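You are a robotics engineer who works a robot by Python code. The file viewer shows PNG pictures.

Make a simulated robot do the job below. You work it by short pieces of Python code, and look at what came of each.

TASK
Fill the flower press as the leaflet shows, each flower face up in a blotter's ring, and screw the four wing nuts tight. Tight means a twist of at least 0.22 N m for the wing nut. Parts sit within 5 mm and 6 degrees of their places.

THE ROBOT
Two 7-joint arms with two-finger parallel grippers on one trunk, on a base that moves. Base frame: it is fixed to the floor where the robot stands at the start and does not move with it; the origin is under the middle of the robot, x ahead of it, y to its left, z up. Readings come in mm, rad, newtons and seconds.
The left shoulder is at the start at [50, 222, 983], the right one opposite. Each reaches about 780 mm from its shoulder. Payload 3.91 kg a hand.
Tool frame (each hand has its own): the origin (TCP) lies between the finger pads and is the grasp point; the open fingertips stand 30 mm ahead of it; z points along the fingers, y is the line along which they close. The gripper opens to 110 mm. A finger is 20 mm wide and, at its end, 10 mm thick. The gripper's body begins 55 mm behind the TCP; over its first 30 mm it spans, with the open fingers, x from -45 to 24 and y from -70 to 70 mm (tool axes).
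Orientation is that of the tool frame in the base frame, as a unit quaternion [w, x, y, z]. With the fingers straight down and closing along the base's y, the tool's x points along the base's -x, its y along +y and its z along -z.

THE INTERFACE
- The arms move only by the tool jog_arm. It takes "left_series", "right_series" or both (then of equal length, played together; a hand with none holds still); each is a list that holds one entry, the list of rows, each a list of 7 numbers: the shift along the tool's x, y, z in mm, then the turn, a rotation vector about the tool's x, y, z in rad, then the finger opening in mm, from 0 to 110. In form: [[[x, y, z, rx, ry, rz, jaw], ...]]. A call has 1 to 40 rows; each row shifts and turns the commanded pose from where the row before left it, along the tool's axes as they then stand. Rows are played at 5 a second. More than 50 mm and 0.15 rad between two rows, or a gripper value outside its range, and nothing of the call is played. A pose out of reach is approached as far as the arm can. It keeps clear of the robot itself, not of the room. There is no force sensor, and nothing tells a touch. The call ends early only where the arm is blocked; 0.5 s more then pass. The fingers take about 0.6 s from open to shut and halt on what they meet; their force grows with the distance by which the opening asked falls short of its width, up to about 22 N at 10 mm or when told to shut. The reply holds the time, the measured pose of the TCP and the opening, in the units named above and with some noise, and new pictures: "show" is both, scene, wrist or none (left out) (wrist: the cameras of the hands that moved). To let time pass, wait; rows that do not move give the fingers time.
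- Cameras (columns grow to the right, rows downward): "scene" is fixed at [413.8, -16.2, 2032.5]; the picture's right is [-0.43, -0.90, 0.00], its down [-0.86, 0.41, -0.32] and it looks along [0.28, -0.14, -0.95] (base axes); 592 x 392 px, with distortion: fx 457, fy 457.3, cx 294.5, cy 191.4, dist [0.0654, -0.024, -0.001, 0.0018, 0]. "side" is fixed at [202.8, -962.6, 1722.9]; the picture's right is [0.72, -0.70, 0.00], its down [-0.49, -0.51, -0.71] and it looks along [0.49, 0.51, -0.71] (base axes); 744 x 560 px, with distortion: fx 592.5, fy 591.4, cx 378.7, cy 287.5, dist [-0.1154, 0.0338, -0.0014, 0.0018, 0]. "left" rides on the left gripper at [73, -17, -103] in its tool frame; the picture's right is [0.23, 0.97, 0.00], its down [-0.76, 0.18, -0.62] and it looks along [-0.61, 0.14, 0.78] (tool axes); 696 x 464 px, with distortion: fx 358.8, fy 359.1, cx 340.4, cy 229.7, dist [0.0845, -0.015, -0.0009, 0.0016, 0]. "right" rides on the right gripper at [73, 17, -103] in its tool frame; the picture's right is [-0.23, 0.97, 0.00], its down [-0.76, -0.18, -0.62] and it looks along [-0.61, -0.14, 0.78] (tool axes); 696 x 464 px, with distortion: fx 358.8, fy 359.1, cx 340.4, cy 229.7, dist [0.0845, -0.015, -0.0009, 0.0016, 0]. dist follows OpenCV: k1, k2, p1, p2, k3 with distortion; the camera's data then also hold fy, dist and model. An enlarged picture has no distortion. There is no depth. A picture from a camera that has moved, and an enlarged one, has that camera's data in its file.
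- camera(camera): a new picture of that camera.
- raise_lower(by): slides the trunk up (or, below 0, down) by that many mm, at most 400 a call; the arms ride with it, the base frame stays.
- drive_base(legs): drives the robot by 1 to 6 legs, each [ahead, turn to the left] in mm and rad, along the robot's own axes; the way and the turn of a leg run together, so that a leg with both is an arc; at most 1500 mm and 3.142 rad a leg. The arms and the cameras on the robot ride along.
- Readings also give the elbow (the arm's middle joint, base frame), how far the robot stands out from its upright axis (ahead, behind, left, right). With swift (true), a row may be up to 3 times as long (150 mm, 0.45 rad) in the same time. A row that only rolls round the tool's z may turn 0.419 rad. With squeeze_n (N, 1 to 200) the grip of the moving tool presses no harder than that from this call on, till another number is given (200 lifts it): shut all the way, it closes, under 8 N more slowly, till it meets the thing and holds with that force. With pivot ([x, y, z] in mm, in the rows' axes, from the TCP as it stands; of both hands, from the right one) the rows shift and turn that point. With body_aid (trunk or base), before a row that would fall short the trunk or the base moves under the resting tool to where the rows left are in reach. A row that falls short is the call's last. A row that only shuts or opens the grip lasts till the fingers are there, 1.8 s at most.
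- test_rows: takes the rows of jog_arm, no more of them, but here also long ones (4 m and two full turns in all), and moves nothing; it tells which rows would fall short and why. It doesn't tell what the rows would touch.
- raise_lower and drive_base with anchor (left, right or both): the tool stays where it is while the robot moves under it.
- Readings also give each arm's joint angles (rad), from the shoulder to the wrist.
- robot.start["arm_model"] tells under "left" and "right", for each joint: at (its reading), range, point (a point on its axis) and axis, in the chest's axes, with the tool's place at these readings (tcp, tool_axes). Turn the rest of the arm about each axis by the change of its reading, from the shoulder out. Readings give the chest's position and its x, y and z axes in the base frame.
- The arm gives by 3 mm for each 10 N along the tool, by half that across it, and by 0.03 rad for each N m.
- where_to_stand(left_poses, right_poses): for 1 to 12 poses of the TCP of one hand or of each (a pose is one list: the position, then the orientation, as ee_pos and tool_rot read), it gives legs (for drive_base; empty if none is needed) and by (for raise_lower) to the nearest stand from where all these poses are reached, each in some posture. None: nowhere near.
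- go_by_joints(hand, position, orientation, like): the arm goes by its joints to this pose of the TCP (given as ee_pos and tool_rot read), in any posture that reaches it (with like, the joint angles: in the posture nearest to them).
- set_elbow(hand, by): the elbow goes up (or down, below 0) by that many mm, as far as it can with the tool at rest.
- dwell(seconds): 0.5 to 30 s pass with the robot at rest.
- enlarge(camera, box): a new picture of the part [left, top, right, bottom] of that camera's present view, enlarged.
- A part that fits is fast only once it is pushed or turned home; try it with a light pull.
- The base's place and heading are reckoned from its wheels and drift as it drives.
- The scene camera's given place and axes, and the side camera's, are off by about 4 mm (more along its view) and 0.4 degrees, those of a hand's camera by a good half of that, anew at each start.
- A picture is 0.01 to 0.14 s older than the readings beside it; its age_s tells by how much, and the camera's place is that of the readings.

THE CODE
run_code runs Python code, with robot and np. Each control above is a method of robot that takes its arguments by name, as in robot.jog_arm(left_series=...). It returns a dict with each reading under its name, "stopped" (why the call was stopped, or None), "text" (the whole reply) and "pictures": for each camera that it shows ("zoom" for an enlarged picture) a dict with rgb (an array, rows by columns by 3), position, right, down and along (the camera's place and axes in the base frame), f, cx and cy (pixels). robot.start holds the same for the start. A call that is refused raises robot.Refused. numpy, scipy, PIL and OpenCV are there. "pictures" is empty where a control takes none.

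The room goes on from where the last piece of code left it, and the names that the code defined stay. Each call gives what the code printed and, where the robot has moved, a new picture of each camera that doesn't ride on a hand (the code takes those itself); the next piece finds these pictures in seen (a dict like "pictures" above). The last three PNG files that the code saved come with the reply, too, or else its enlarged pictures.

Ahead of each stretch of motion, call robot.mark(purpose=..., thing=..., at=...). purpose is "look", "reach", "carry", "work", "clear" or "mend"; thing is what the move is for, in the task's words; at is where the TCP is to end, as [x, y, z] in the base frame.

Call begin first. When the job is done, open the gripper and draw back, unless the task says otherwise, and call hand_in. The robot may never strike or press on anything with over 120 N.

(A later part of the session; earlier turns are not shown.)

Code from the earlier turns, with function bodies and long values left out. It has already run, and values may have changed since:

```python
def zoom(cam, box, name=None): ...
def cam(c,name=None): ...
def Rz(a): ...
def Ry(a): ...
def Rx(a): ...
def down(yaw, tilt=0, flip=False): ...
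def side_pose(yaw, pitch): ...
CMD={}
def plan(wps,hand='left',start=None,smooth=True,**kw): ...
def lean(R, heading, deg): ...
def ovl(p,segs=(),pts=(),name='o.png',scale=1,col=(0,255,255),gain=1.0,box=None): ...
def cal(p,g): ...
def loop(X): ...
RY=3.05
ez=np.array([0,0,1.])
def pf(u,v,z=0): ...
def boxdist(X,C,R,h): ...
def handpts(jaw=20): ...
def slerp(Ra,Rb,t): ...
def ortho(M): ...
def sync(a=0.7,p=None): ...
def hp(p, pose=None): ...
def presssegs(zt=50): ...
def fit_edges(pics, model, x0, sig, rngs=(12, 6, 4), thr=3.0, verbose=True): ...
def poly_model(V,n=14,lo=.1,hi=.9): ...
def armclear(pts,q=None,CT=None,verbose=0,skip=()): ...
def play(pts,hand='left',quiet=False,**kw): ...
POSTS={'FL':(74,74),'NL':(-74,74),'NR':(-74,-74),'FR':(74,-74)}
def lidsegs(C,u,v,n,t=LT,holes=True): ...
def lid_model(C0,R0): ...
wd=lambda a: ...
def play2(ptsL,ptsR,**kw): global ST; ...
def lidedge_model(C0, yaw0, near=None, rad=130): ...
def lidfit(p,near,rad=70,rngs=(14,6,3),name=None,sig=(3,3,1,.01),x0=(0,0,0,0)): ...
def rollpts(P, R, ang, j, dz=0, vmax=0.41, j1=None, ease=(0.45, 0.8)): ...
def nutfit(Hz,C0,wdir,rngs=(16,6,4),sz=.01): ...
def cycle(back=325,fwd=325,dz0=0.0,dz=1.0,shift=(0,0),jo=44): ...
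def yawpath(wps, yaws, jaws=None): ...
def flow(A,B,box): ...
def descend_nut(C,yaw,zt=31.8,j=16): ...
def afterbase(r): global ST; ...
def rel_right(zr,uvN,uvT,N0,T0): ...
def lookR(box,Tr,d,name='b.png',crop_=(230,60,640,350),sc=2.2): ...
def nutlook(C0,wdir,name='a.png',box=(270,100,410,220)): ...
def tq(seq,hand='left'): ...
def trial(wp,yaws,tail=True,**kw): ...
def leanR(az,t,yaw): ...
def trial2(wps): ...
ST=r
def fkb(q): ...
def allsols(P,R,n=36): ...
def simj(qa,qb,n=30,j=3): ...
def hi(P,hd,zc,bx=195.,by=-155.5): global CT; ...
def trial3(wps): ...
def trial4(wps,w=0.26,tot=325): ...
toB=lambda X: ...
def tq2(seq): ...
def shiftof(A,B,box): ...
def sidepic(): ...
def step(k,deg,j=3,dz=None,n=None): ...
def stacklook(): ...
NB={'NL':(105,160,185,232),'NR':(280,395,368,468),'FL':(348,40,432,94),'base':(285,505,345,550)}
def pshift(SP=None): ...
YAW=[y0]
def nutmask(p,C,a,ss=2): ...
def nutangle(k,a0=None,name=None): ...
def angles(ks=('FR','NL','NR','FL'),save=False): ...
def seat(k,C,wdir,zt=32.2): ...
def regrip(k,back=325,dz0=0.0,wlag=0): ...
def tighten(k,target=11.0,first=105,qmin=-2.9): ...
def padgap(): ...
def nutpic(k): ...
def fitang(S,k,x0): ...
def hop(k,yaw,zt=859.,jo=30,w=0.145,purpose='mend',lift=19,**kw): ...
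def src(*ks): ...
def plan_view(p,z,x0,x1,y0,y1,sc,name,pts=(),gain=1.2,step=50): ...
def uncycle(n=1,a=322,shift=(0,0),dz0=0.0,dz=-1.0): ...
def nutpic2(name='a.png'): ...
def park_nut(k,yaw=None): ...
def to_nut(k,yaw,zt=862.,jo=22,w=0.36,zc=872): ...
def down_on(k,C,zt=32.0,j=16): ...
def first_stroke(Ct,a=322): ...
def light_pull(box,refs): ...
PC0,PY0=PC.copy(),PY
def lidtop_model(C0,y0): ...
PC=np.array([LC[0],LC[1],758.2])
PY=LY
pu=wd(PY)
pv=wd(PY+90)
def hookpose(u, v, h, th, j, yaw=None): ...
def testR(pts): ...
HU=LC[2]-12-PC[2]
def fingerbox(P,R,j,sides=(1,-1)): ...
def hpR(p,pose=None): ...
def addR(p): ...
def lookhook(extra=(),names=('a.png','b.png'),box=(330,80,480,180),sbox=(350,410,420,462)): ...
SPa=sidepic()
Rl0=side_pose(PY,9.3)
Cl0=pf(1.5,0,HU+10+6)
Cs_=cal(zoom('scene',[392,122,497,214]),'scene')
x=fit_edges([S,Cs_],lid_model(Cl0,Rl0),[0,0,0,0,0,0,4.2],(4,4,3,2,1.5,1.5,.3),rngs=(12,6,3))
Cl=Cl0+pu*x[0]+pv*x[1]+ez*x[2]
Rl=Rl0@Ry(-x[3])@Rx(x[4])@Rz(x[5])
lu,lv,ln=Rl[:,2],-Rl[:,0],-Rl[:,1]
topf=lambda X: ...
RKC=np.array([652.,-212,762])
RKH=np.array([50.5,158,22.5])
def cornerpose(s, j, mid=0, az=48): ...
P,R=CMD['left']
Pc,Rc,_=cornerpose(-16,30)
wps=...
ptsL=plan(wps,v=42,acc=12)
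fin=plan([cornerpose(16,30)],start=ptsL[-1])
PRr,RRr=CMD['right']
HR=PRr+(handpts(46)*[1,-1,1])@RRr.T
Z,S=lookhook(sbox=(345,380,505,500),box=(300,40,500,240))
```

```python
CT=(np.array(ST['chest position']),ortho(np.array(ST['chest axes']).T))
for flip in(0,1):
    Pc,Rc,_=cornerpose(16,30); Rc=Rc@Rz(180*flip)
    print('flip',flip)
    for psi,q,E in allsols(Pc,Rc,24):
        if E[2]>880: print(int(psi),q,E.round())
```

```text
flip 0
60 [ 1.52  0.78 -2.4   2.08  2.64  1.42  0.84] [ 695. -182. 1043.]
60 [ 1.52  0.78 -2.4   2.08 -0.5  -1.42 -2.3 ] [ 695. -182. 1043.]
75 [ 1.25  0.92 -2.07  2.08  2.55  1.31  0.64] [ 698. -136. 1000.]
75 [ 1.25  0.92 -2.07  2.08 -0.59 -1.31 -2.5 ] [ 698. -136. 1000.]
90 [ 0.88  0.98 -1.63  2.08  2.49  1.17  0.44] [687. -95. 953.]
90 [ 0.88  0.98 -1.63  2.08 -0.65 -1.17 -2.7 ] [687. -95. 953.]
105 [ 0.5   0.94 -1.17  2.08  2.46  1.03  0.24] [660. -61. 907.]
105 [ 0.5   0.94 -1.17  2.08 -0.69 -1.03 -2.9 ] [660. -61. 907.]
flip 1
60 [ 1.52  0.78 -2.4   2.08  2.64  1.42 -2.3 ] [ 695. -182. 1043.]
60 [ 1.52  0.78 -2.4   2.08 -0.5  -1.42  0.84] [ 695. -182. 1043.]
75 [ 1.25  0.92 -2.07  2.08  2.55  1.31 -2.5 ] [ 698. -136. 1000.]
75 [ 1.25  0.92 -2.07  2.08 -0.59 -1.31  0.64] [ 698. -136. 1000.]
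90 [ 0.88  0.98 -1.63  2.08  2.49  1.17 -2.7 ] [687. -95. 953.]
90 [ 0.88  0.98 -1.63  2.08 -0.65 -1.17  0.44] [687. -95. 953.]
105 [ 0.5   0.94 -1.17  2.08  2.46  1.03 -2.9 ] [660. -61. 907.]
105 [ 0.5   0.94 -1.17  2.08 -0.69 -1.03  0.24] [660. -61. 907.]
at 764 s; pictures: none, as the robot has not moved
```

```python
def cornerposeL(s,j,mid=0,az=46):
    P_,R_,j=cornerpose(s,j,mid,az); return P_,R_@Rz(180),j
P,R=CMD['left']; Pc,Rc,_=cornerposeL(-18,32); y0=YAW[0]; print(y0,np.degrees(np.arctan2(R[1,0],R[0,0])))
def pathL(W1,W2,W3,f=(.0,.3,.72)):
    hd=PY-46; yE=hd+90; out=[]
    for W,fr,fy in zip((W1,W2,W3),f,(.36,.7,.92)):
        Rv=down(y0+(yE-y0)*fy,0,True); out.append((np.array(W,float),lean(Rv,hd,82*fr),36))
    return out+[(Pc-Rc[:,2]*14+ez*14,Rc,32),(Pc,Rc,32)]
for W in (((705,-200,935),(675,-350,915),(620,-420,880)),((720,-210,925),(700,-380,900),(635,-440,875)),((690,-200,915),(660,-380,890),(612,-435,868))):
    ptsL=plan(pathL(*W),v=44,acc=14,w=0.3); fin=plan([cornerposeL(16,32)],start=ptsL[-1])
    print(len(ptsL),tq(ptsL+fin)); o=armclear(ptsL+fin,verbose=3)
    print([ (boxdist(P_+handpts(j_)@R_.T,RKC,Rz(RY),RKH).min().round(),np.linalg.norm((P_+handpts(j_)@R_.T)[:,None]-HR[None],axis=2).min().round(),boxdist(P_+handpts(j_)@R_.T,Cl,np.array([lu,lv,ln]).T,[90,90,6]).min().round()) for P_,R_,j_ in (ptsL+fin)[-10:]])
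```

```text
252.2 -107.97871501349742
17 every row is in reach
1 [709. -59. 929.] [ 0.91  2.36 -1.13  2.19  1.92 -1.27  2.1 ] [ 530.  153. 1199.] 0.0
4 [ 707. -141.  935.] [ 0.91  2.06 -0.93  2.19  1.84 -1.44  1.66] [ 601.  125. 1157.] 0.0
7 [ 701. -240.  933.] [ 0.88  1.66 -0.72  2.17  1.61 -1.61  1.13] [ 671.   58. 1090.] 0.0
10 [ 679. -338.  918.] [ 0.88  1.38 -0.74  2.22  1.27 -1.51  0.5 ] [ 695.   -0. 1038.] 0.0
13 [ 638. -406.  893.] [ 0.83  1.23 -1.    2.4   0.49 -1.31  0.17] [ 697.  -33. 1000.] 0.0
16 [ 590. -438.  837.] [ 0.6   1.02 -1.37  2.25 -0.69 -1.24  0.28] [673. -57. 929.] 0.0
19 [ 607. -467.  823.] [ 0.62  0.96 -1.33  2.11 -0.67 -1.15  0.29] [669. -72. 920.] 0.0
20 [ 611. -475.  821.] [ 0.62  0.94 -1.32  2.08 -0.66 -1.13  0.29] [669. -76. 918.] 0.0
arm clearance (1000000000.0,) max err 0.0 end elbow [669. -76. 918.] q [ 0.62  0.94 -1.32  2.08 -0.66 -1.13  0.29]
[(np.float64(89.0), np.float64(152.0), np.float64(120.0)), (np.float64(81.0), np.float64(121.0), np.float64(94.0)), (np.float64(78.0), np.float64(98.0), np.float64(70.0)), (np.float64(72.0), np.float64(89.0), np.float64(50.0)), (np.float64(44.0), np.float64(74.0), np.float64(42.0)), (np.float64(13.0), np.float64(69.0), np.float64(30.0)), (np.float64(3.0), np.float64(61.0), np.float64(23.0)), (np.float64(1.0), np.float64(56.0), np.float64(16.0)), (np.float64(-1.0), np.float64(51.0), np.float64(10.0)), (np.float64(-2.0), np.float64(43.0), np.float64(10.0))]
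17 every row is in reach
1 [711. -59. 928.] [ 0.91  2.36 -1.13  2.19  1.92 -1.27  2.09] [ 532.  152. 1198.] 0.0
4 [ 719. -147.  927.] [ 0.89  2.02 -0.93  2.14  1.81 -1.43  1.65] [ 610.  118. 1151.] 0.0
7 [ 718. -256.  922.] [ 0.87  1.57 -0.73  2.09  1.54 -1.63  1.09] [ 680.   41. 1073.] 0.0
10 [ 703. -369.  903.] [ 0.9   1.27 -0.77  2.07  1.2  -1.51  0.42] [ 699.  -28. 1017.] 0.0
13 [ 657. -434.  884.] [ 0.87  1.17 -1.04  2.27  0.49 -1.26  0.12] [697. -51. 992.] 0.0
16 [ 590. -438.  836.] [ 0.62  1.02 -1.39  2.25 -0.69 -1.24  0.29] [674. -58. 931.] 0.0
19 [ 607. -467.  823.] [ 0.64  0.96 -1.35  2.11 -0.67 -1.16  0.3 ] [671. -74. 922.] 0.0
20 [ 611. -475.  821.] [ 0.64  0.94 -1.34  2.08 -0.66 -1.13  0.3 ] [670. -78. 920.] 0.0
arm clearance (1000000000.0,) max err 0.0 end elbow [670. -78. 920.] q [ 0.64  0.94 -1.34  2.08 -0.66 -1.13  0.3 ]
[(np.float64(80.0), np.float64(135.0), np.float64(95.0)), (np.float64(84.0), np.float64(109.0), np.float64(70.0)), (np.float64(87.0), np.float64(83.0), np.float64(47.0)), (np.float64(65.0), np.float64(76.0), np.float64(30.0)), (np.float64(42.0), np.float64(67.0), np.float64(34.0)), (np.float64(13.0), np.float64(69.0), np.float64(31.0)), (np.float64(3.0), np.float64(61.0), np.float64(23.0)), (np.float64(1.0), np.float64(56.0), np.float64(16.0)), (np.float64(-1.0), np.float64(51.0), np.float64(10.0)), (np.float64(-2.0), np.float64(43.0), np.float64(10.0))]
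17 every row is in reach
1 [708. -58. 928.] [ 0.91  2.37 -1.14  2.2   1.92 -1.26  2.09] [ 529.  153. 1199.] 0.0
4 [ 698. -138.  921.] [ 0.91  2.08 -0.98  2.23  1.82 -1.39  1.67] [ 597.  128. 1159.] 0.0
7 [ 684. -248.  910.] [ 0.87  1.63 -0.78  2.23  1.55 -1.57  1.2 ] [ 675.   52. 1083.] 0.0
10 [ 664. -368.  893.] [ 0.91  1.24 -0.83  2.19  1.15 -1.54  0.57] [ 700.  -35. 1013.] 0.0
13 [ 627. -429.  876.] [ 0.89  1.12 -1.11  2.34  0.43 -1.34  0.21] [697. -63. 985.] 0.0
16 [ 590. -438.  836.] [ 0.68  1.02 -1.46  2.25 -0.69 -1.26  0.31] [678. -64. 938.] 0.0
19 [ 607. -467.  823.] [ 0.69  0.97 -1.42  2.11 -0.66 -1.18  0.33] [675. -79. 929.] 0.0
20 [ 611. -475.  821.] [ 0.7   0.95 -1.41  2.08 -0.65 -1.16  0.33] [674. -83. 928.] 0.0
arm clearance (1000000000.0,) max err 0.0 end elbow [674. -83. 928.] q [ 0.7   0.95 -1.41  2.08 -0.65 -1.16  0.33]
[(np.float64(70.0), np.float64(113.0), np.float64(81.0)), (np.float64(73.0), np.float64(85.0), np.float64(59.0)), (np.float64(78.0), np.float64(68.0), np.float64(42.0)), (np.float64(67.0), np.float64(75.0), np.float64(35.0)), (np.float64(39.0), np.float64(67.0), np.float64(37.0)), (np.float64(13.0), np.float64(69.0), np.float64(30.0)), (np.float64(3.0), np.float64(61.0), np.float64(23.0)), (np.float64(1.0), np.float64(56.0), np.float64(16.0)), (np.float64(-1.0), np.float64(51.0), np.float64(10.0)), (np.float64(-2.0), np.float64(43.0), np.float64(10.0))]
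at 764 s; pictures: scene, side
```

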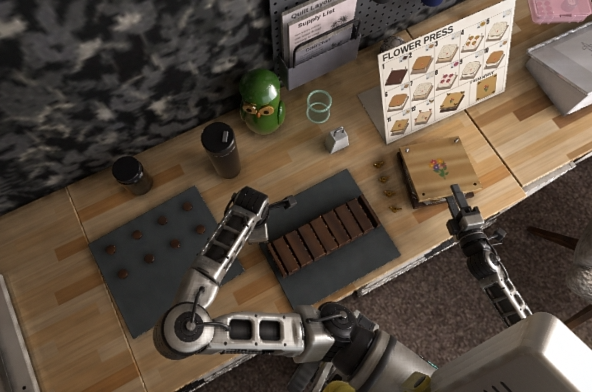

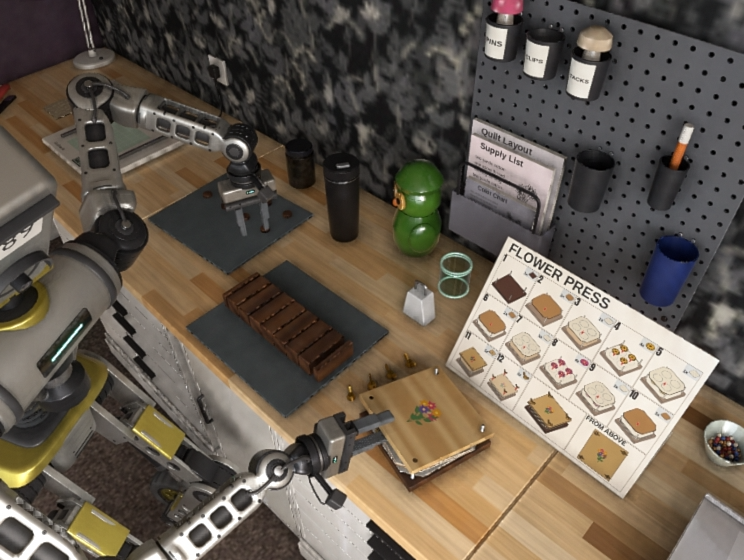

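```python
def densehand(j,hand='left'):
    b=lambda xs,ys,zs:[(x,y,z) for x in np.linspace(*xs) for y in np.linspace(*ys) for z in np.linspace(*zs)]
    g=b((-45,24,6),(-55,55,8),(-55,-120,6))+b((60,98,4),(-40,5,4),(-90,-128,4))+b((-72,-45,3),(-25,25,4),(-90,-140,5))
    g+=[(x,s*(j/2+t),z) for x in(-10,10) for s in(-1,1) for t,z in((0,30),(10,30),(16,0),(16,-25),(20,-55))]
    g+=[(45*np.cos(a),45*np.sin(a),z) for a in np.arange(0,6.28,.4) for z in(-140,-160,-190,-225)]
    g=np.array(g,float); return g*[1,-1,1] if hand=='right' else g
def cornerposeL(s,j,mid=0,az=40,ex=3):
    P_,R_,j=cornerpose(s,j,mid,az); T=P_+R_[:,2]*22; R2=R_@Rx(-ex); 
    return T-R2[:,2]*22,R2@Rz(180),j
HRs=[P_+densehand(j_,'right')@R_.T for P_,R_,j_ in (hookpose(-82.4,0,HU+25,11,46),hookpose(-84,0,HU+16,11,46),hookpose(-42,0,HU+9,11,46),hookpose(-42,0,HU+9,11,18))]
for az in(34,38,42,46):
  for ex in(0,4):
    out=[]
    for s in(-18,16):
        P_,R_,j_=cornerposeL(s,32,az=az,ex=ex); X=P_+densehand(j_)@R_.T
        out.append((boxdist(X,RKC,Rz(RY),RKH).min().round(),[float(np.linalg.norm(X[:,None]-H[None],axis=2).min().round()) for H in HRs]))
    print(az,ex,np.degrees(np.arcsin(-R_[2,2])).round(1),out)
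S=cal(zoom('side',[290,320,390,395]),'side'); Q=[[RKC+Rz(RY)@(RKH*[a,b,c]) for a,b in((1,1),(-1,1),(-1,-1),(1,-1))] for c in(1,-1)]
ovl(S,loop(Q[0])+loop(Q[1]),name='a.png',gain=1.4)
zoom('side',[280,400,380,510],'b.png')
```

```text
34 0 9.9 [(np.float64(21.0), [31.0, 31.0, 35.0, 35.0]), (np.float64(4.0), [13.0, 13.0, 15.0, 16.0])]
34 4 13.8 [(np.float64(25.0), [30.0, 30.0, 33.0, 34.0]), (np.float64(12.0), [12.0, 12.0, 12.0, 13.0])]
38 0 9.4 [(np.float64(9.0), [43.0, 42.0, 43.0, 43.0]), (np.float64(2.0), [22.0, 22.0, 23.0, 23.0])]
38 4 13.4 [(np.float64(16.0), [41.0, 41.0, 41.0, 42.0]), (np.float64(10.0), [21.0, 21.0, 21.0, 22.0])]
42 0 8.9 [(np.float64(5.0), [51.0, 51.0, 50.0, 50.0]), (np.float64(-1.0), [31.0, 31.0, 29.0, 29.0])]
42 4 12.9 [(np.float64(13.0), [50.0, 50.0, 49.0, 50.0]), (np.float64(8.0), [30.0, 30.0, 27.0, 28.0])]
46 0 8.4 [(np.float64(2.0), [59.0, 60.0, 53.0, 52.0]), (np.float64(-3.0), [41.0, 41.0, 35.0, 35.0])]
46 4 12.4 [(np.float64(10.0), [58.0, 58.0, 52.0, 52.0]), (np.float64(5.0), [39.0, 39.0, 33.0, 34.0])]
at 764 s; pictures: a.png, b.png
```

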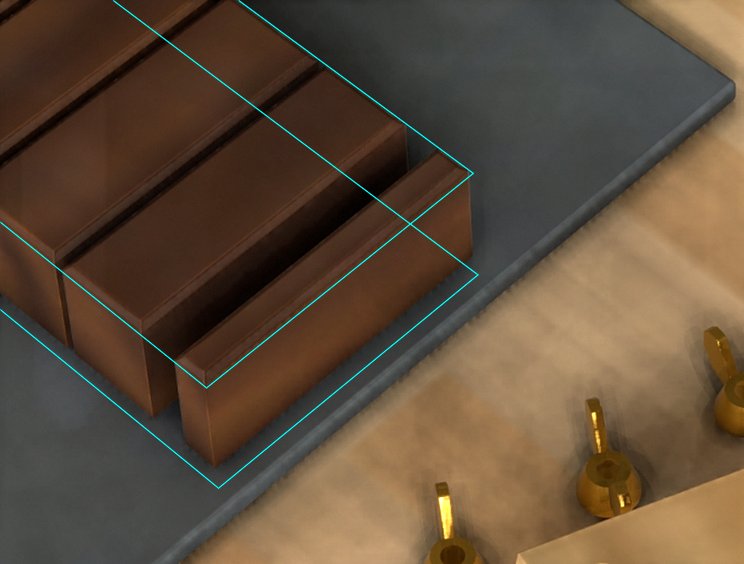

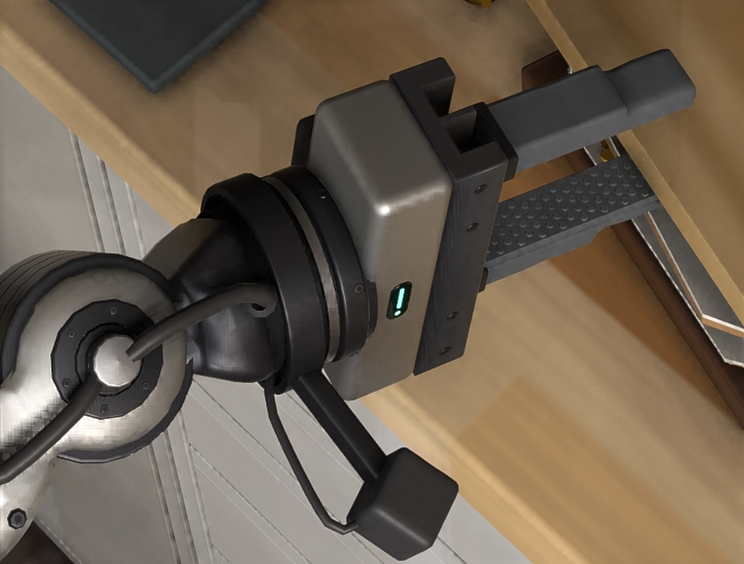

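```python
CP=lambda s,j,mid=0:cornerposeL(s,j,mid,az=42,ex=4)
P,R=CMD['left']; Pc,Rc,_=CP(-16,32,1)
def pathL(W1,W2,W3,f=(.0,.3,.72)):
    hd=PY-42; yE=hd+90; out=[]
    for W,fr,fy in zip((W1,W2,W3),f,(.36,.7,.92)):
        Rv=down(y0+(yE-y0)*fy,0,True); out.append((np.array(W,float),lean(Rv,hd,78*fr),36))
    return out+[(Pc-Rc[:,2]*10+ez*16,Rc,32),(Pc,Rc,32)]
ptsL=plan(pathL((690,-200,918),(660,-380,895),(612,-440,872)),v=44,acc=12,w=0.25); fin=plan([CP(16,32)],start=ptsL[-1])
print(len(ptsL),tq(ptsL+fin),tq(ptsL)); o=armclear(ptsL+fin)
print([ (float(boxdist(P_+densehand(j_)@R_.T,RKC+[0,0,3],Rz(RY),RKH).min().round()),float(np.linalg.norm((P_+densehand(j_)@R_.T)[:,None]-HRs[0][None],axis=2).min().round()),float(boxdist(P_+densehand(j_)@R_.T,Cl,np.array([lu,lv,ln]).T,[90,90,6]).min().round())) for P_,R_,j_ in (ptsL+fin)[-11:]])
ptsR=plan([hookpose(-82.4,0,HU+25,11,46)],hand='right',v=1.5,acc=1.5)
robot.mark(purpose='mend',thing='lid',at=[float(v) for v in CP(16,32)[0]])
r=play2(ptsL,ptsR,swift=True); print(r['left_elbow'])
pl=cam('left','a.png'); sync(0.7,pl)
```

```text
20 every row is in reach every row is in reach
arm clearance (1000000000.0,) max err 0.0 end elbow [ 679. -100.  936.] q [ 0.8   0.93 -1.48  2.11 -0.49 -1.26  0.28]
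[(72.0, 112.0, 83.0), (74.0, 88.0, 63.0), (80.0, 67.0, 46.0), (79.0, 59.0, 35.0), (66.0, 58.0, 32.0), (42.0, 55.0, 33.0), (21.0, 52.0, 26.0), (11.0, 49.0, 20.0), (9.0, 45.0, 15.0), (6.0, 36.0, 10.0), (5.0, 30.0, 9.0)]
left 768.7 [ 591.7 -449.2  829.1] [-1.07  0.99  0.1 ] [-0.1  -0.25 -0.49] 31.8 [0.63, 0.953, -1.351, 2.22, -0.565, -1.297, 0.201]
right 768.7 [ 577.  -568.3  841.7] [0.58 0.21 3.86] [-0.19 -0.11  0.1 ] 46.8 [0.843, 0.18, -1.227, 1.428, -0.045, -0.374, -0.668]
[668.0, -72.1, 920.4]
sync [-1.25  1.39 -0.2 ] [-0.14 -0.19 -0.34]
at 769 s; pictures: scene, side, a.png
```

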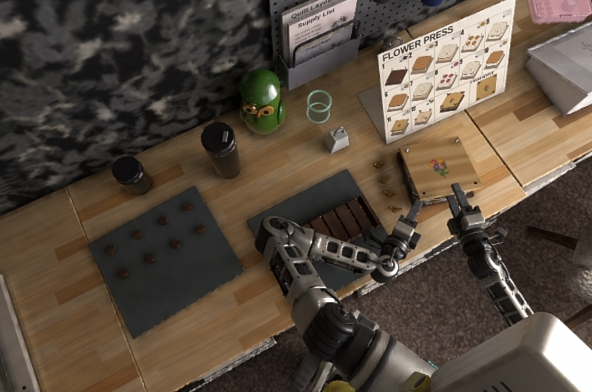

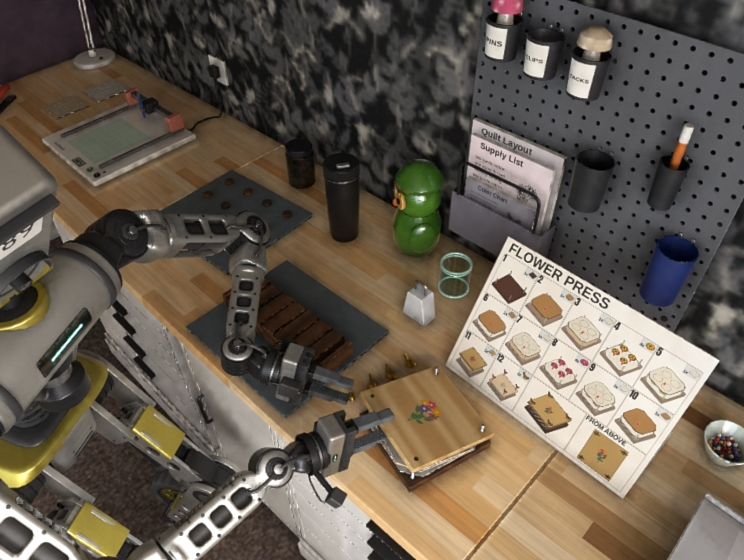

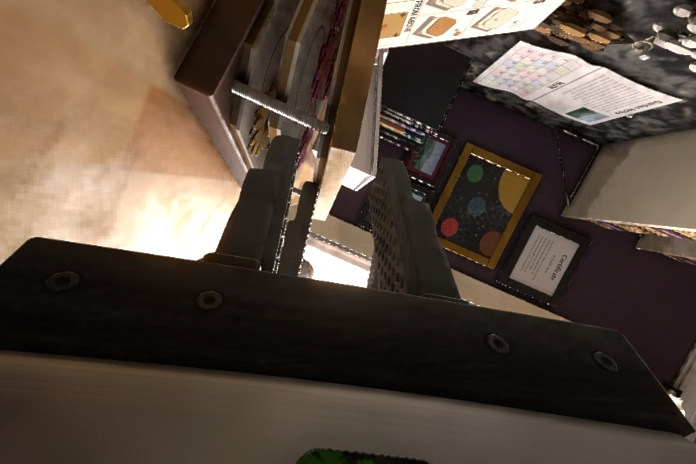

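```python
S=cal(zoom('side',[355,335,510,485]),'side'); Cs_=cal(zoom('scene',[392,122,497,214]),'scene')
x=fit_edges([S,Cs_],lid_model(Cl,Rl),[0,0,0,0,0,0,4.1],(4,4,3,2,1.5,1.5,.3),rngs=(8,5,3))
Cl=Cl+pu*x[0]+pv*x[1]+ez*x[2]; Rl=Rl@Ry(-x[3])@Rx(x[4])@Rz(x[5]); lu,lv,ln=Rl[:,2],-Rl[:,0],-Rl[:,1]
print('tilt',np.degrees(np.arcsin(-lu[2])),'roll',np.degrees(np.arcsin(lv[2])),topf(Cl-lu*90-ln*6))
P,R=CMD['left']; ex=lidsegs(Cl,lu,lv,ln)+fingerbox(P,R,32)+[(pf(-73.5,73.3,0),pf(-73.5,73.3,49.5))]
Z=hp(zoom('left',[200,40,440,220])); ovl(Z,ex,name='a.png',scale=1.4,gain=1.2)
S=cal(zoom('side',[310,365,400,432]),'side'); ovl(S,ex,name='b.png',scale=1.3,gain=1.3)
Cs_=cal(zoom('scene',[385,180,451,224]),'scene'); ovl(Cs_,ex,name='c.png',scale=1.3,gain=1.3)
```

```text
fit [-0.08 -0.2  -0.15  0.12 -0.08  0.16  3.96] n [161, 179] med 0.57
tilt 11.620129013148565 roll 0.7501421927158519 [-87.04  -1.47  54.3 ]
at 769 s; pictures: a.png, b.png, c.png
```

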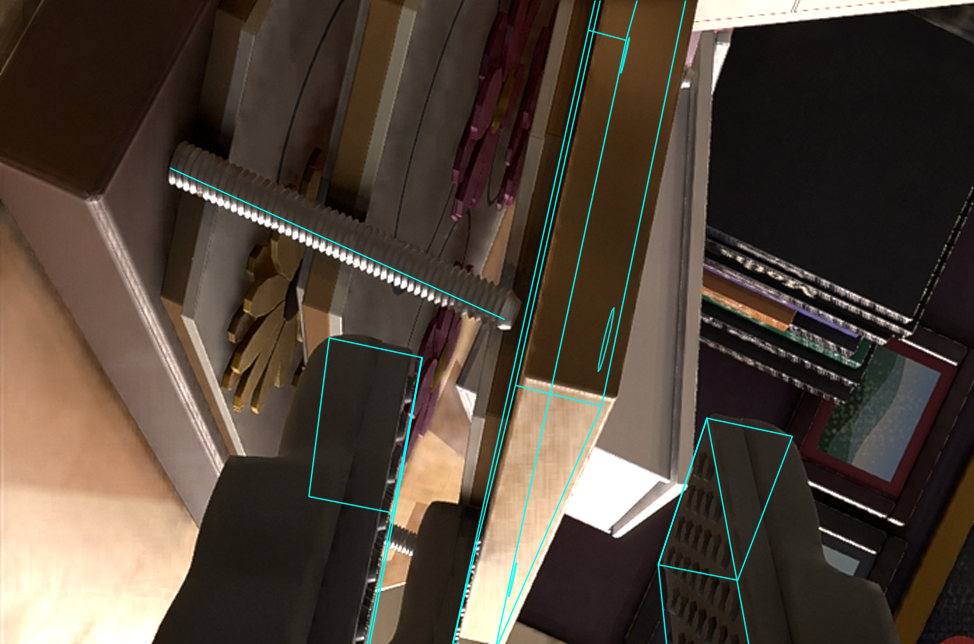

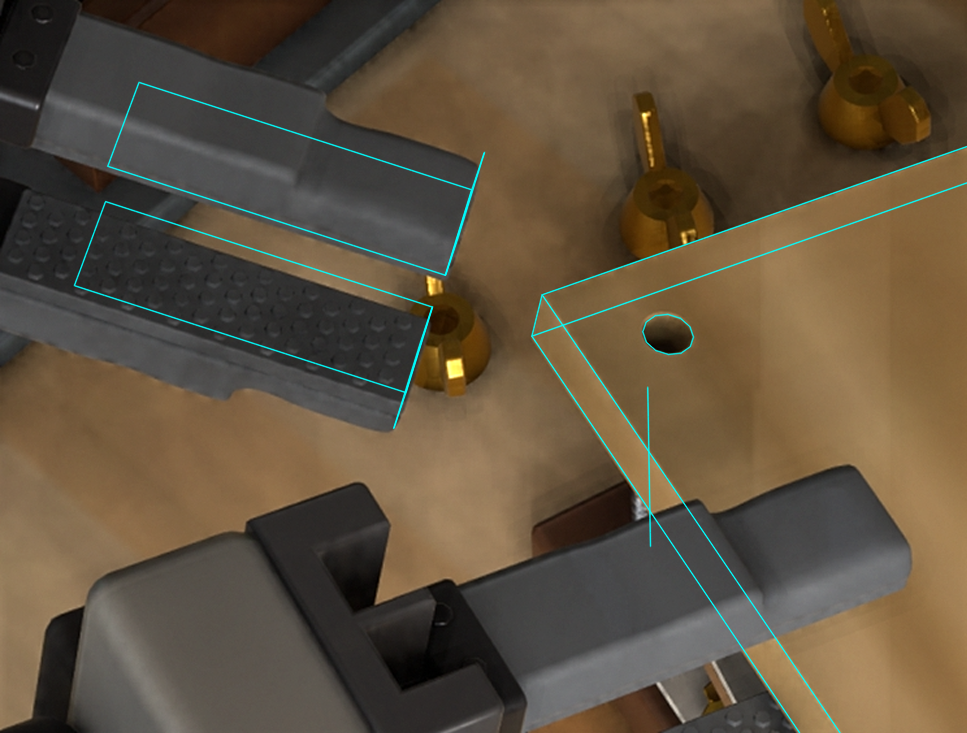

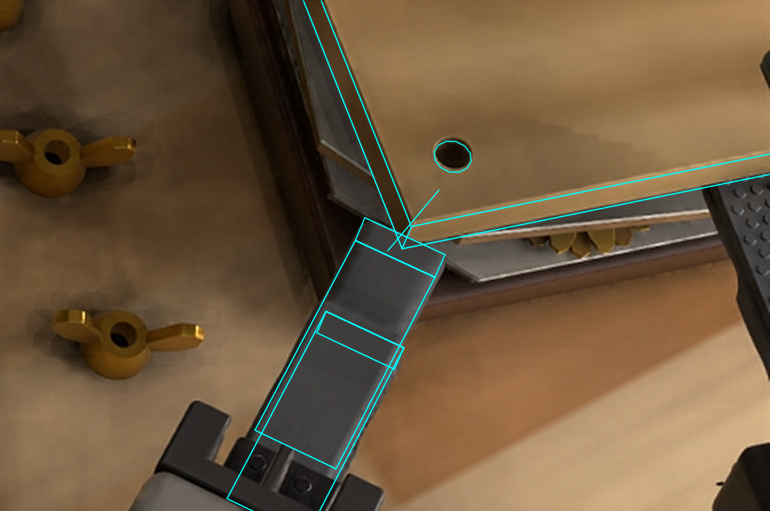

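```python
pts=plan([CP(15,26,1.5)],v=14,acc=7); pts+=[(pts[-1][0],pts[-1][1],0)]
print(tq(pts)); r=play(pts)
P,R=CMD['left']; Z=hp(zoom('left',[200,40,440,220])); ovl(Z,fingerbox(P,R,12),name='c.png',scale=1.2,gain=1.2)
Z,S=lookhook(sbox=(335,370,505,500),box=(300,40,500,240))
```

```text
every row is in reach
t=770.4 P [ 610.2 -476.7  824.7] dP [ 0.49 -0.72 -0.28] dR [-0.04 -0.55  0.31] jaw 12.3 q [ 0.67  0.91 -1.32  2.11 -0.52 -1.24  0.19] elb [670. -90. 919.] chest z 1070.3
at 770 s; pictures: scene, side, c.png, a.png, b.png
```

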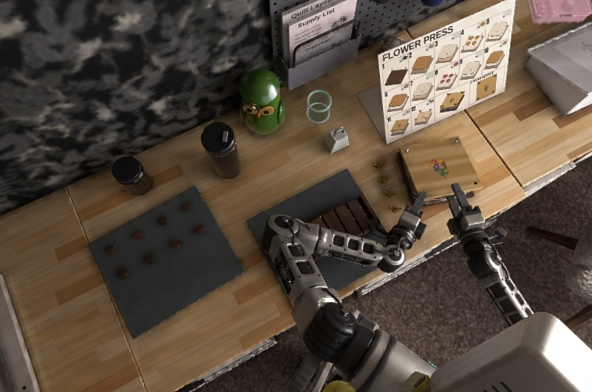

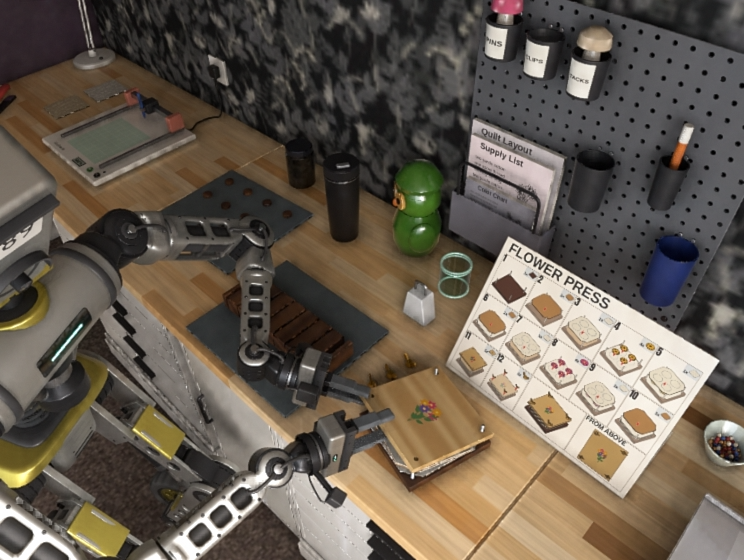

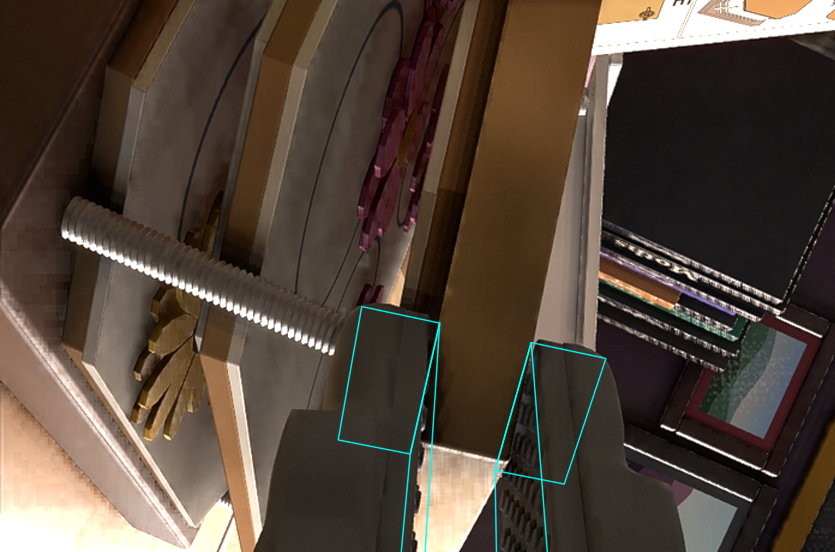

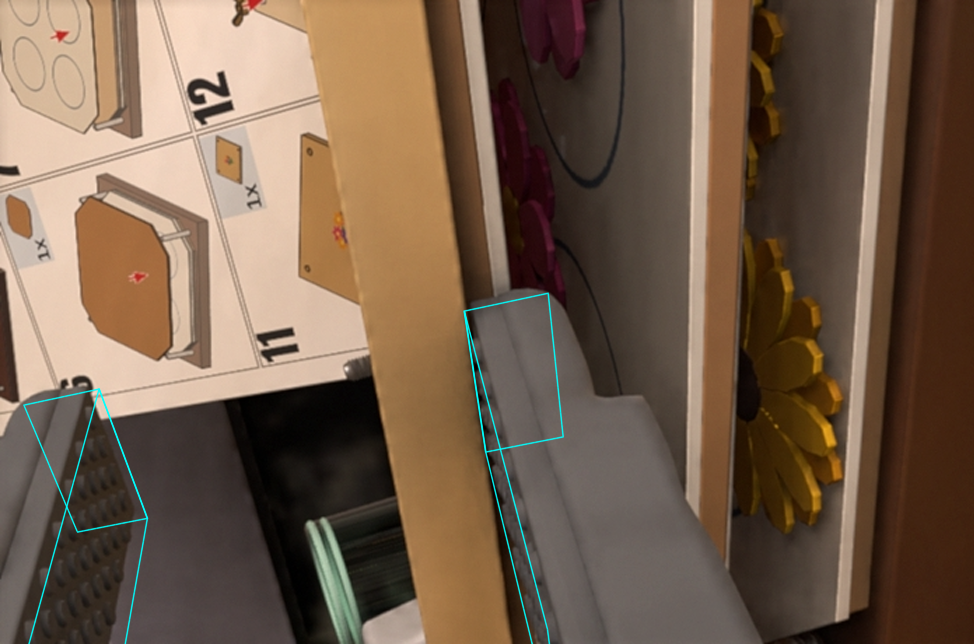

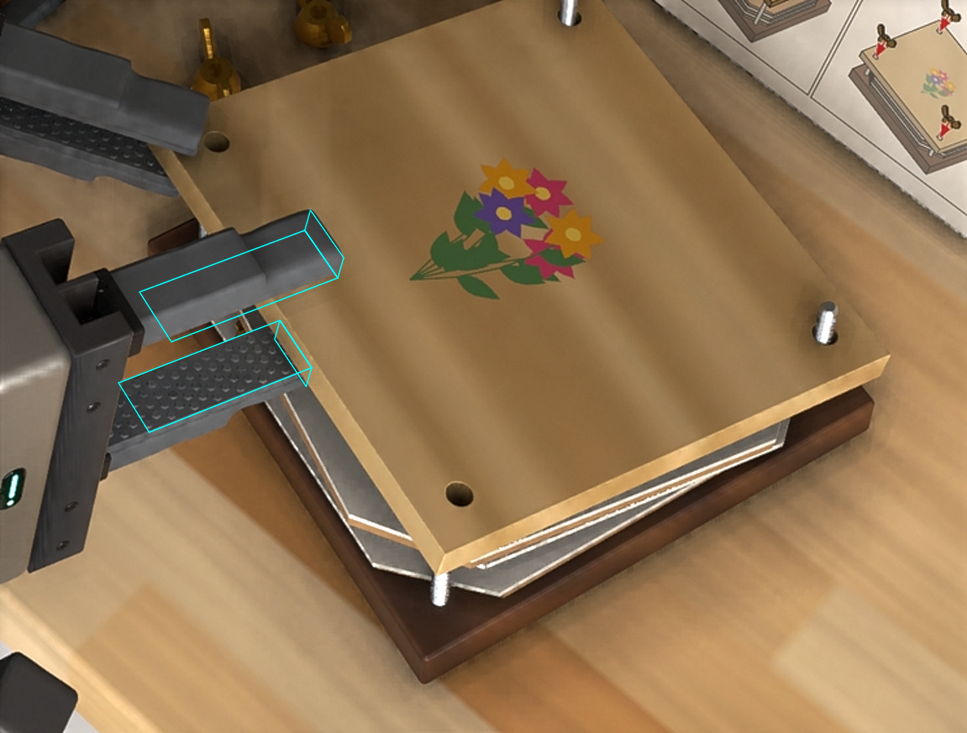

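```python
r=play(plan([hookpose(-83.6,0,HU+23.5,11.5,44),hookpose(-85,0,HU+17.0,11.5,44)],hand='right',v=3,acc=3),'right')
Z,S=lookhook(sbox=(335,370,505,500),box=(300,40,500,240))
```

```text
t=771.5 P [ 575.6 -568.1  835.5] dP [ 1.66 -0.2   6.42] dR [-0.    0.06  0.09] jaw 44.1 q [ 0.83  0.18 -1.23  1.42 -0.05 -0.37 -0.67] elb [ 105. -521.  876.] chest z 1070.3
at 772 s; pictures: scene, side, a.png, b.png
```

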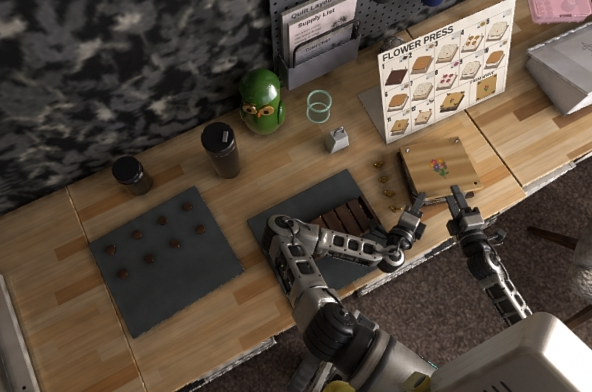

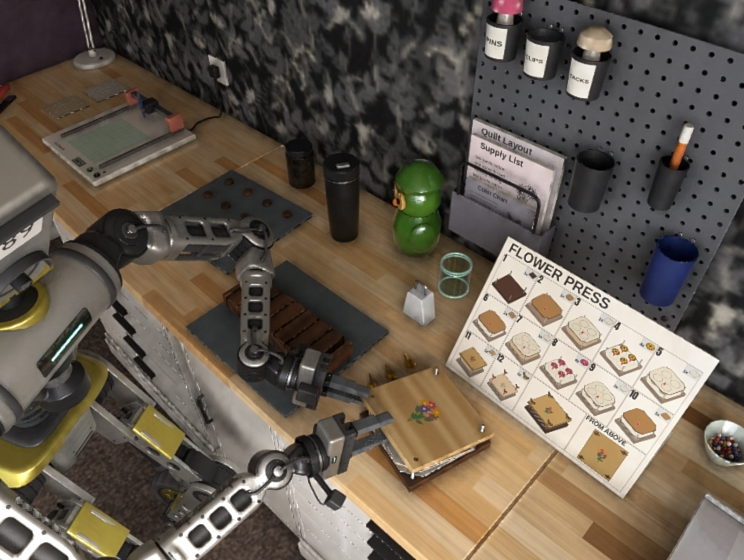

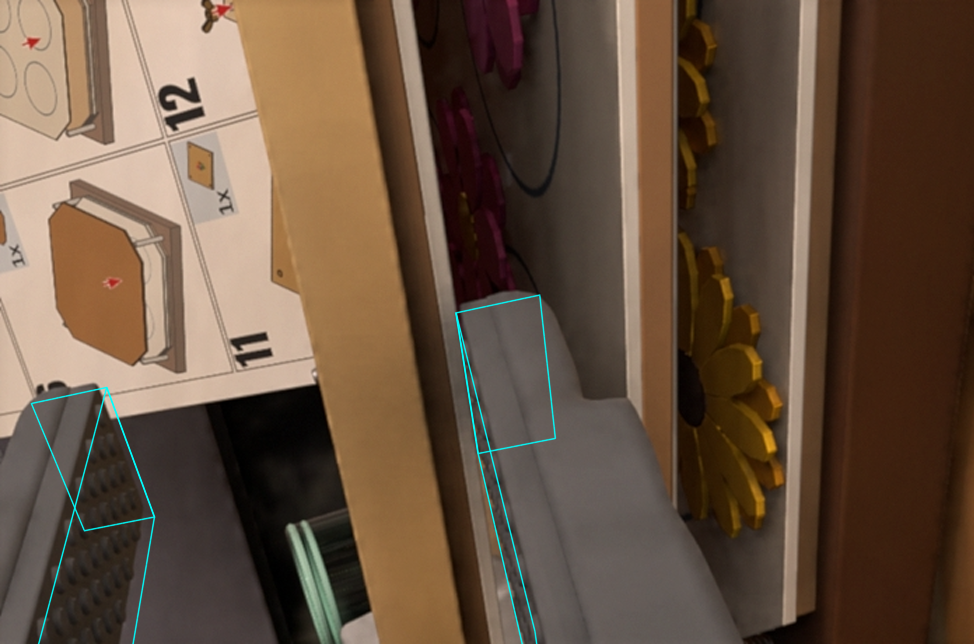

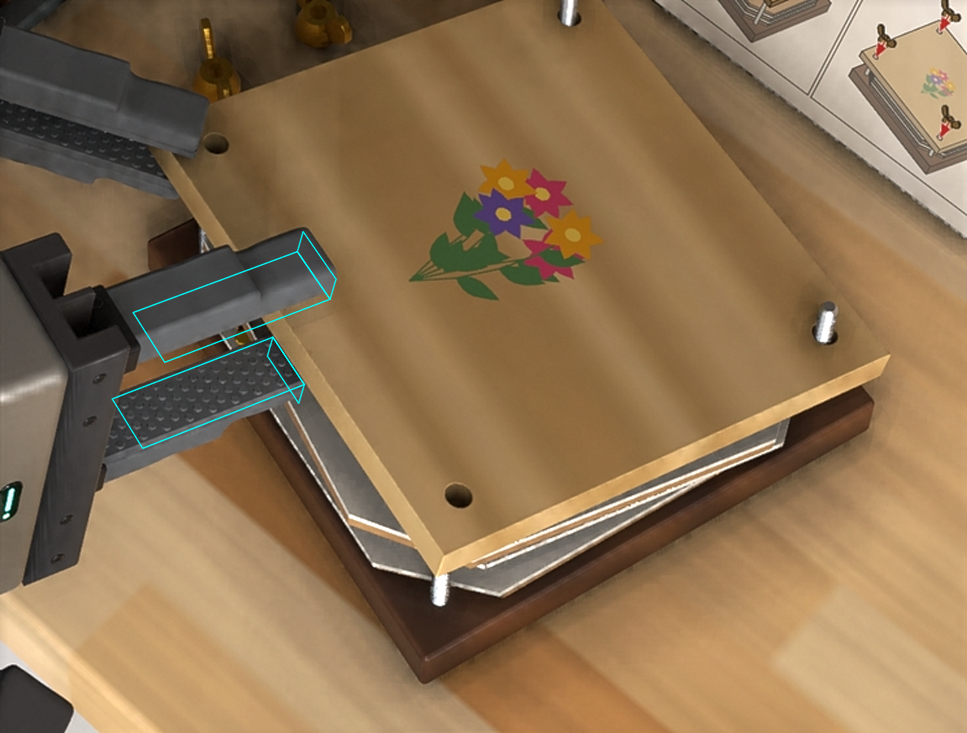

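```python
tn=np.tan(np.radians(11.6)); h0=HU+15.6
pts=plan([hookpose(-84,0,h0,11.6,42),hookpose(-50,0,h0-34*tn,11.6,24)],hand='right',v=9,acc=5)
print(testR(pts)); r=play(pts,'right')
Z,S=lookhook(sbox=(335,370,505,500),box=(240,40,480,240))
```

```text
every row is in reach
t=773.4 P [ 605.4 -573.4  817.3] dP [-0.61  2.46  6.36] dR [0.42 0.31 0.1 ] jaw 24.4 q [ 0.85  0.08 -1.23  1.23 -0.07 -0.28 -0.67] elb [ 137. -509.  880.] chest z 1070.3
at 773 s; pictures: scene, side, a.png, b.png
```

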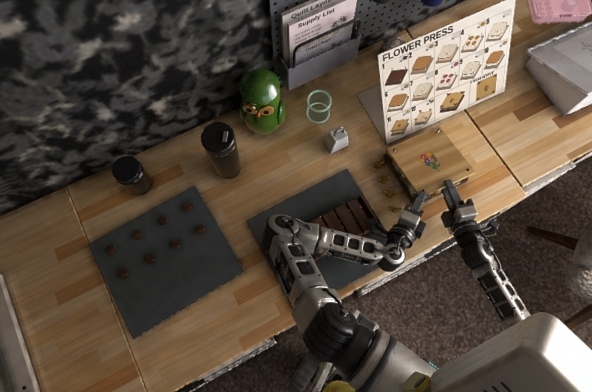

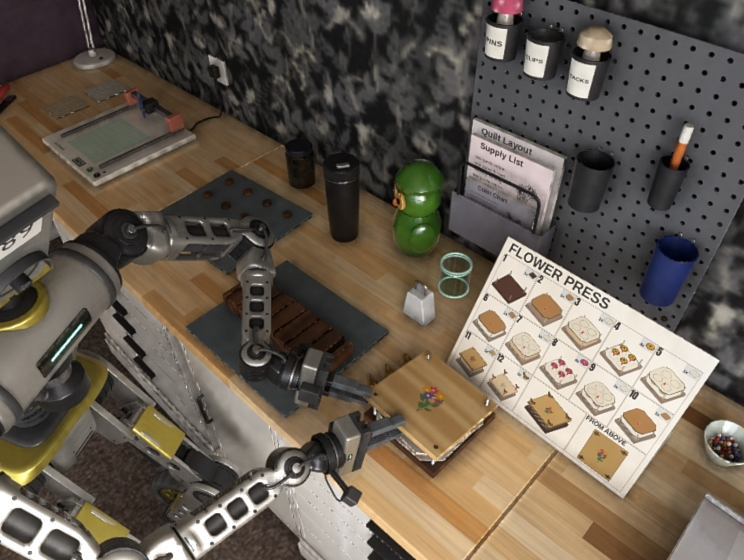

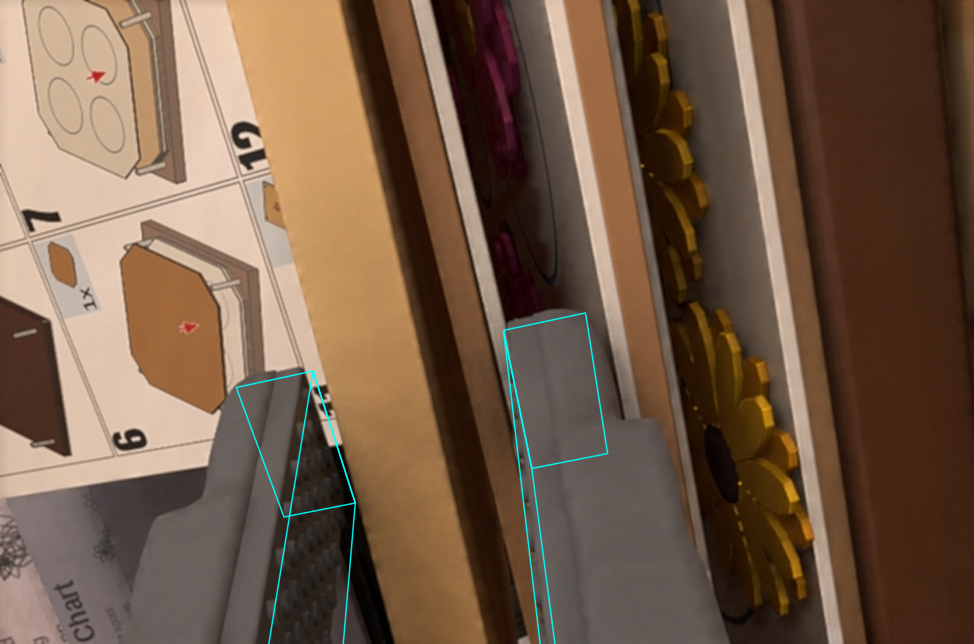

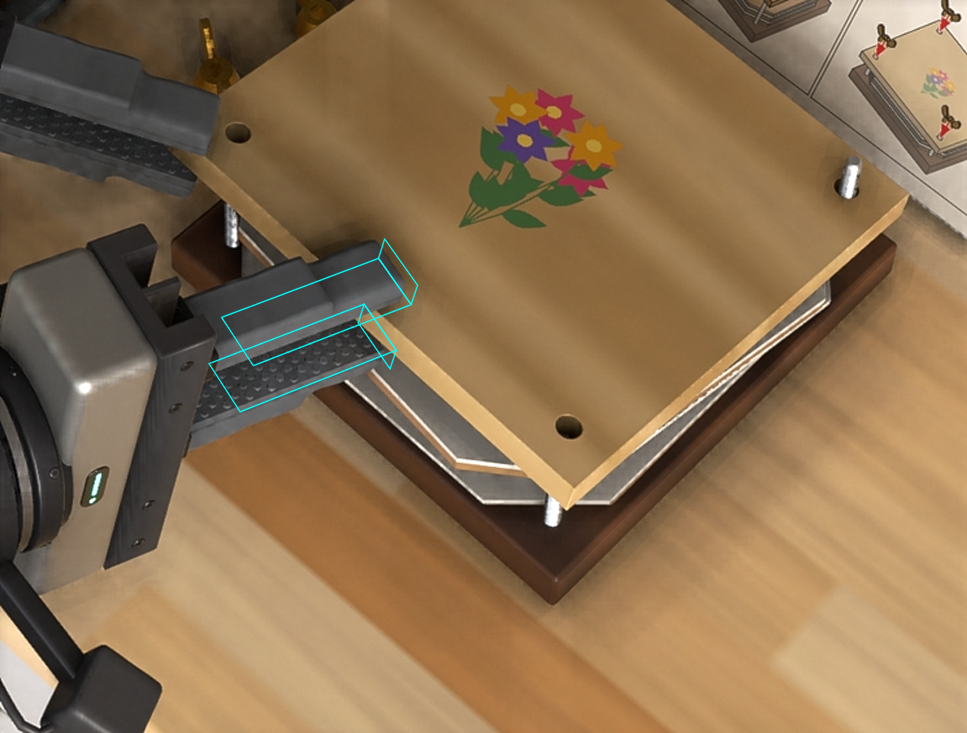

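```python
zoom('side',[340,330,520,495],'a.png'); zoom('scene',[360,110,500,220],'b.png'); Z=zoom('left',[200,20,440,220],'c.png')
print(ST['left_opening'],ST['left_ee_pos'],ST['right_ee_pos'],CMD['right'][0])
```

```text
12.6 [612.5, -478.4, 824.6] [605.4, -573.4, 817.3] [ 606.01 -575.86  810.94]
at 773 s; pictures: a.png, b.png, c.png
```

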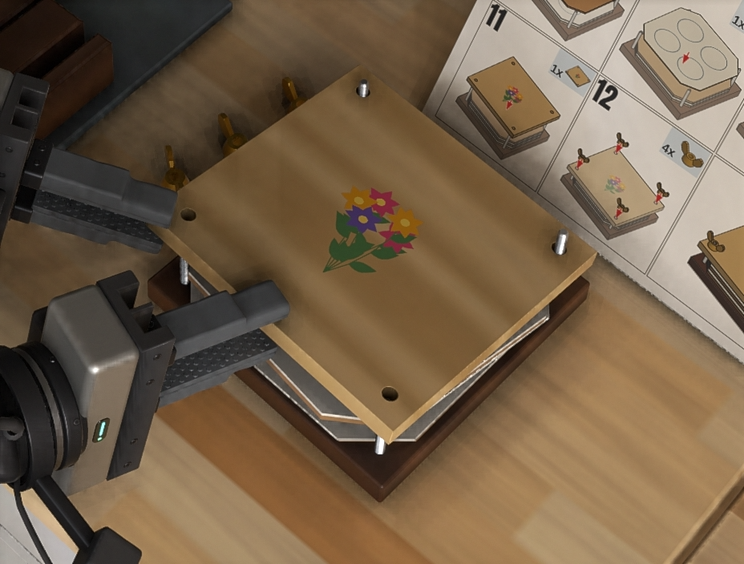

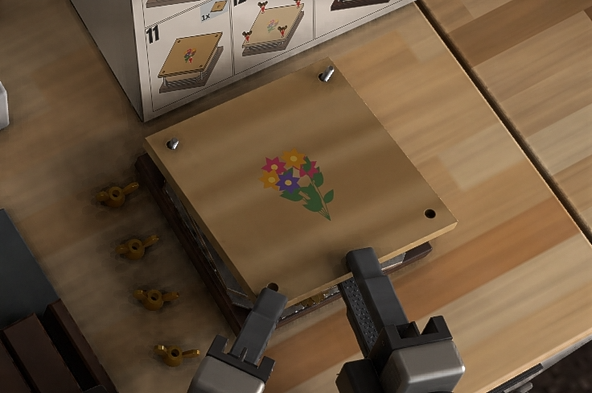

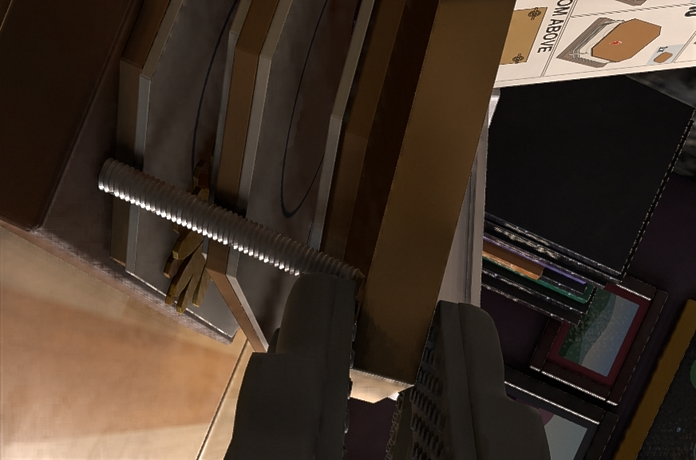

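```python
S=cal(zoom('side',[355,330,515,485]),'side'); Cs_=cal(zoom('scene',[375,115,495,210]),'scene')
K=Cl-lu*90+lv*90+(lu-lv)*9; Q=Rz(15.5); Cl1=K+Q@(Cl-K)+[2,-2,0]; Rl1=Q@Rl
for rng in((30,18,10),(8,5,3)):
    x=fit_edges([S,Cs_],lid_model(Cl1,Rl1),[0,0,0,0,0,0,4.1],(6,6,3,4,1.5,1.5,.3),rngs=rng)
    Cl1=Cl1+pu*x[0]+pv*x[1]+ez*x[2]; Rl1=Rl1@Ry(-x[3])@Rx(x[4])@Rz(x[5])
lu,lv,ln=Rl1[:,2],-Rl1[:,0],-Rl1[:,1]; Cl,Rl=Cl1,Rl1
print(Cl,'yaw',np.degrees(np.arctan2(lu[1],lu[0])),'tilt',np.degrees(np.arcsin(-lu[2])),'roll',np.degrees(np.arcsin(lv[2])))
def base_model(C0,y0):
    # visible outline of the base: near and right faces in the side camera, near and left faces in the scene camera
    def m(x,p):
        C=C0+x[:3]; Q=Rz(y0+x[3]); V=np.array([C+Q@[a*90,b*90,0] for a,b in((1,1),(-1,1),(-1,-1),(1,-1))]); X,T=poly_model(V,30,.04,.96)
        out=np.cross(T,ez); f=((p['position']-X)*out).sum(1)>30
        return X[f]-ez*18,T[f]
    return m
y1=np.degrees(np.arctan2(lu[1],lu[0])); C1=np.array([*(Cl-lu*2.4)[:2],758.2])
xb=fit_edges([S,Cs_],base_model(C1,y1),[0,0,0,0],(4,4,.3,2),rngs=(8,5,3))
PC=C1+xb[:3]; PY=y1+xb[3]; pu=wd(PY); pv=wd(PY+90); print(PC,PY,'from the start',PC-PC0,PY-PY0)
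ovl(S,lidsegs(Cl,lu,lv,ln)[4:8]+lidsegs(Cl,lu,lv,ln)[12:]+presssegs(49.5)+loop([pf(a,b,-18) for a,b in((90,90),(-90,90),(-90,-90),(90,-90))]),name='a.png',scale=1.4,gain=1.2)
for k,(a,b) in POSTS.items(): print(k,topf(Cl+lu*a+lv*b-ln*6))
P,R=CMD['right']; print('right tip',[topf(P+R@[a,12,30]) for a in(-10,10)],'lid near edge',topf(Cl-lu*90-ln*6))
P,R=CMD['left']; print('left tip in lid frame',[np.array([lu,lv,ln])@(P+R@[a,0,30]-Cl) for a in(-10,10)])
```

```text
fit [ 2.26 -3.1  -1.4  -0.65  4.63  3.11  0.02] n [178, 174] med 1.96
fit [-0.14  0.14  0.17  0.02  0.03 -0.05  0.04] n [130, 167] med 0.71
[ 709.98 -581.67  799.02] yaw 1.5404998381911765 tilt 6.962372706691382 roll 3.6598930332390003
fit [ 3.77  0.3   1.02 -0.93] n [54, 44] med 0.26
[ 711.38 -581.43  759.22] 0.6072796209681779 from the start [26.1  14.3   1.02] 10.397279620968177
FL [70.69 75.19 29.61]
NL [-76.2   72.8   47.55]
NR [-74.95 -74.89  38.1 ]
FR [ 71.94 -72.5   20.16]
right tip [array([-76.69,   9.59,  33.94]), array([-81.71,  -9.77,  33.94])] lid near edge [-91.45  -1.31  44.76]
left tip in lid frame [array([-91.96,  78.5 ,   4.3 ]), array([-75.28,  89.46,   3.11])]
at 773 s; pictures: a.png
```

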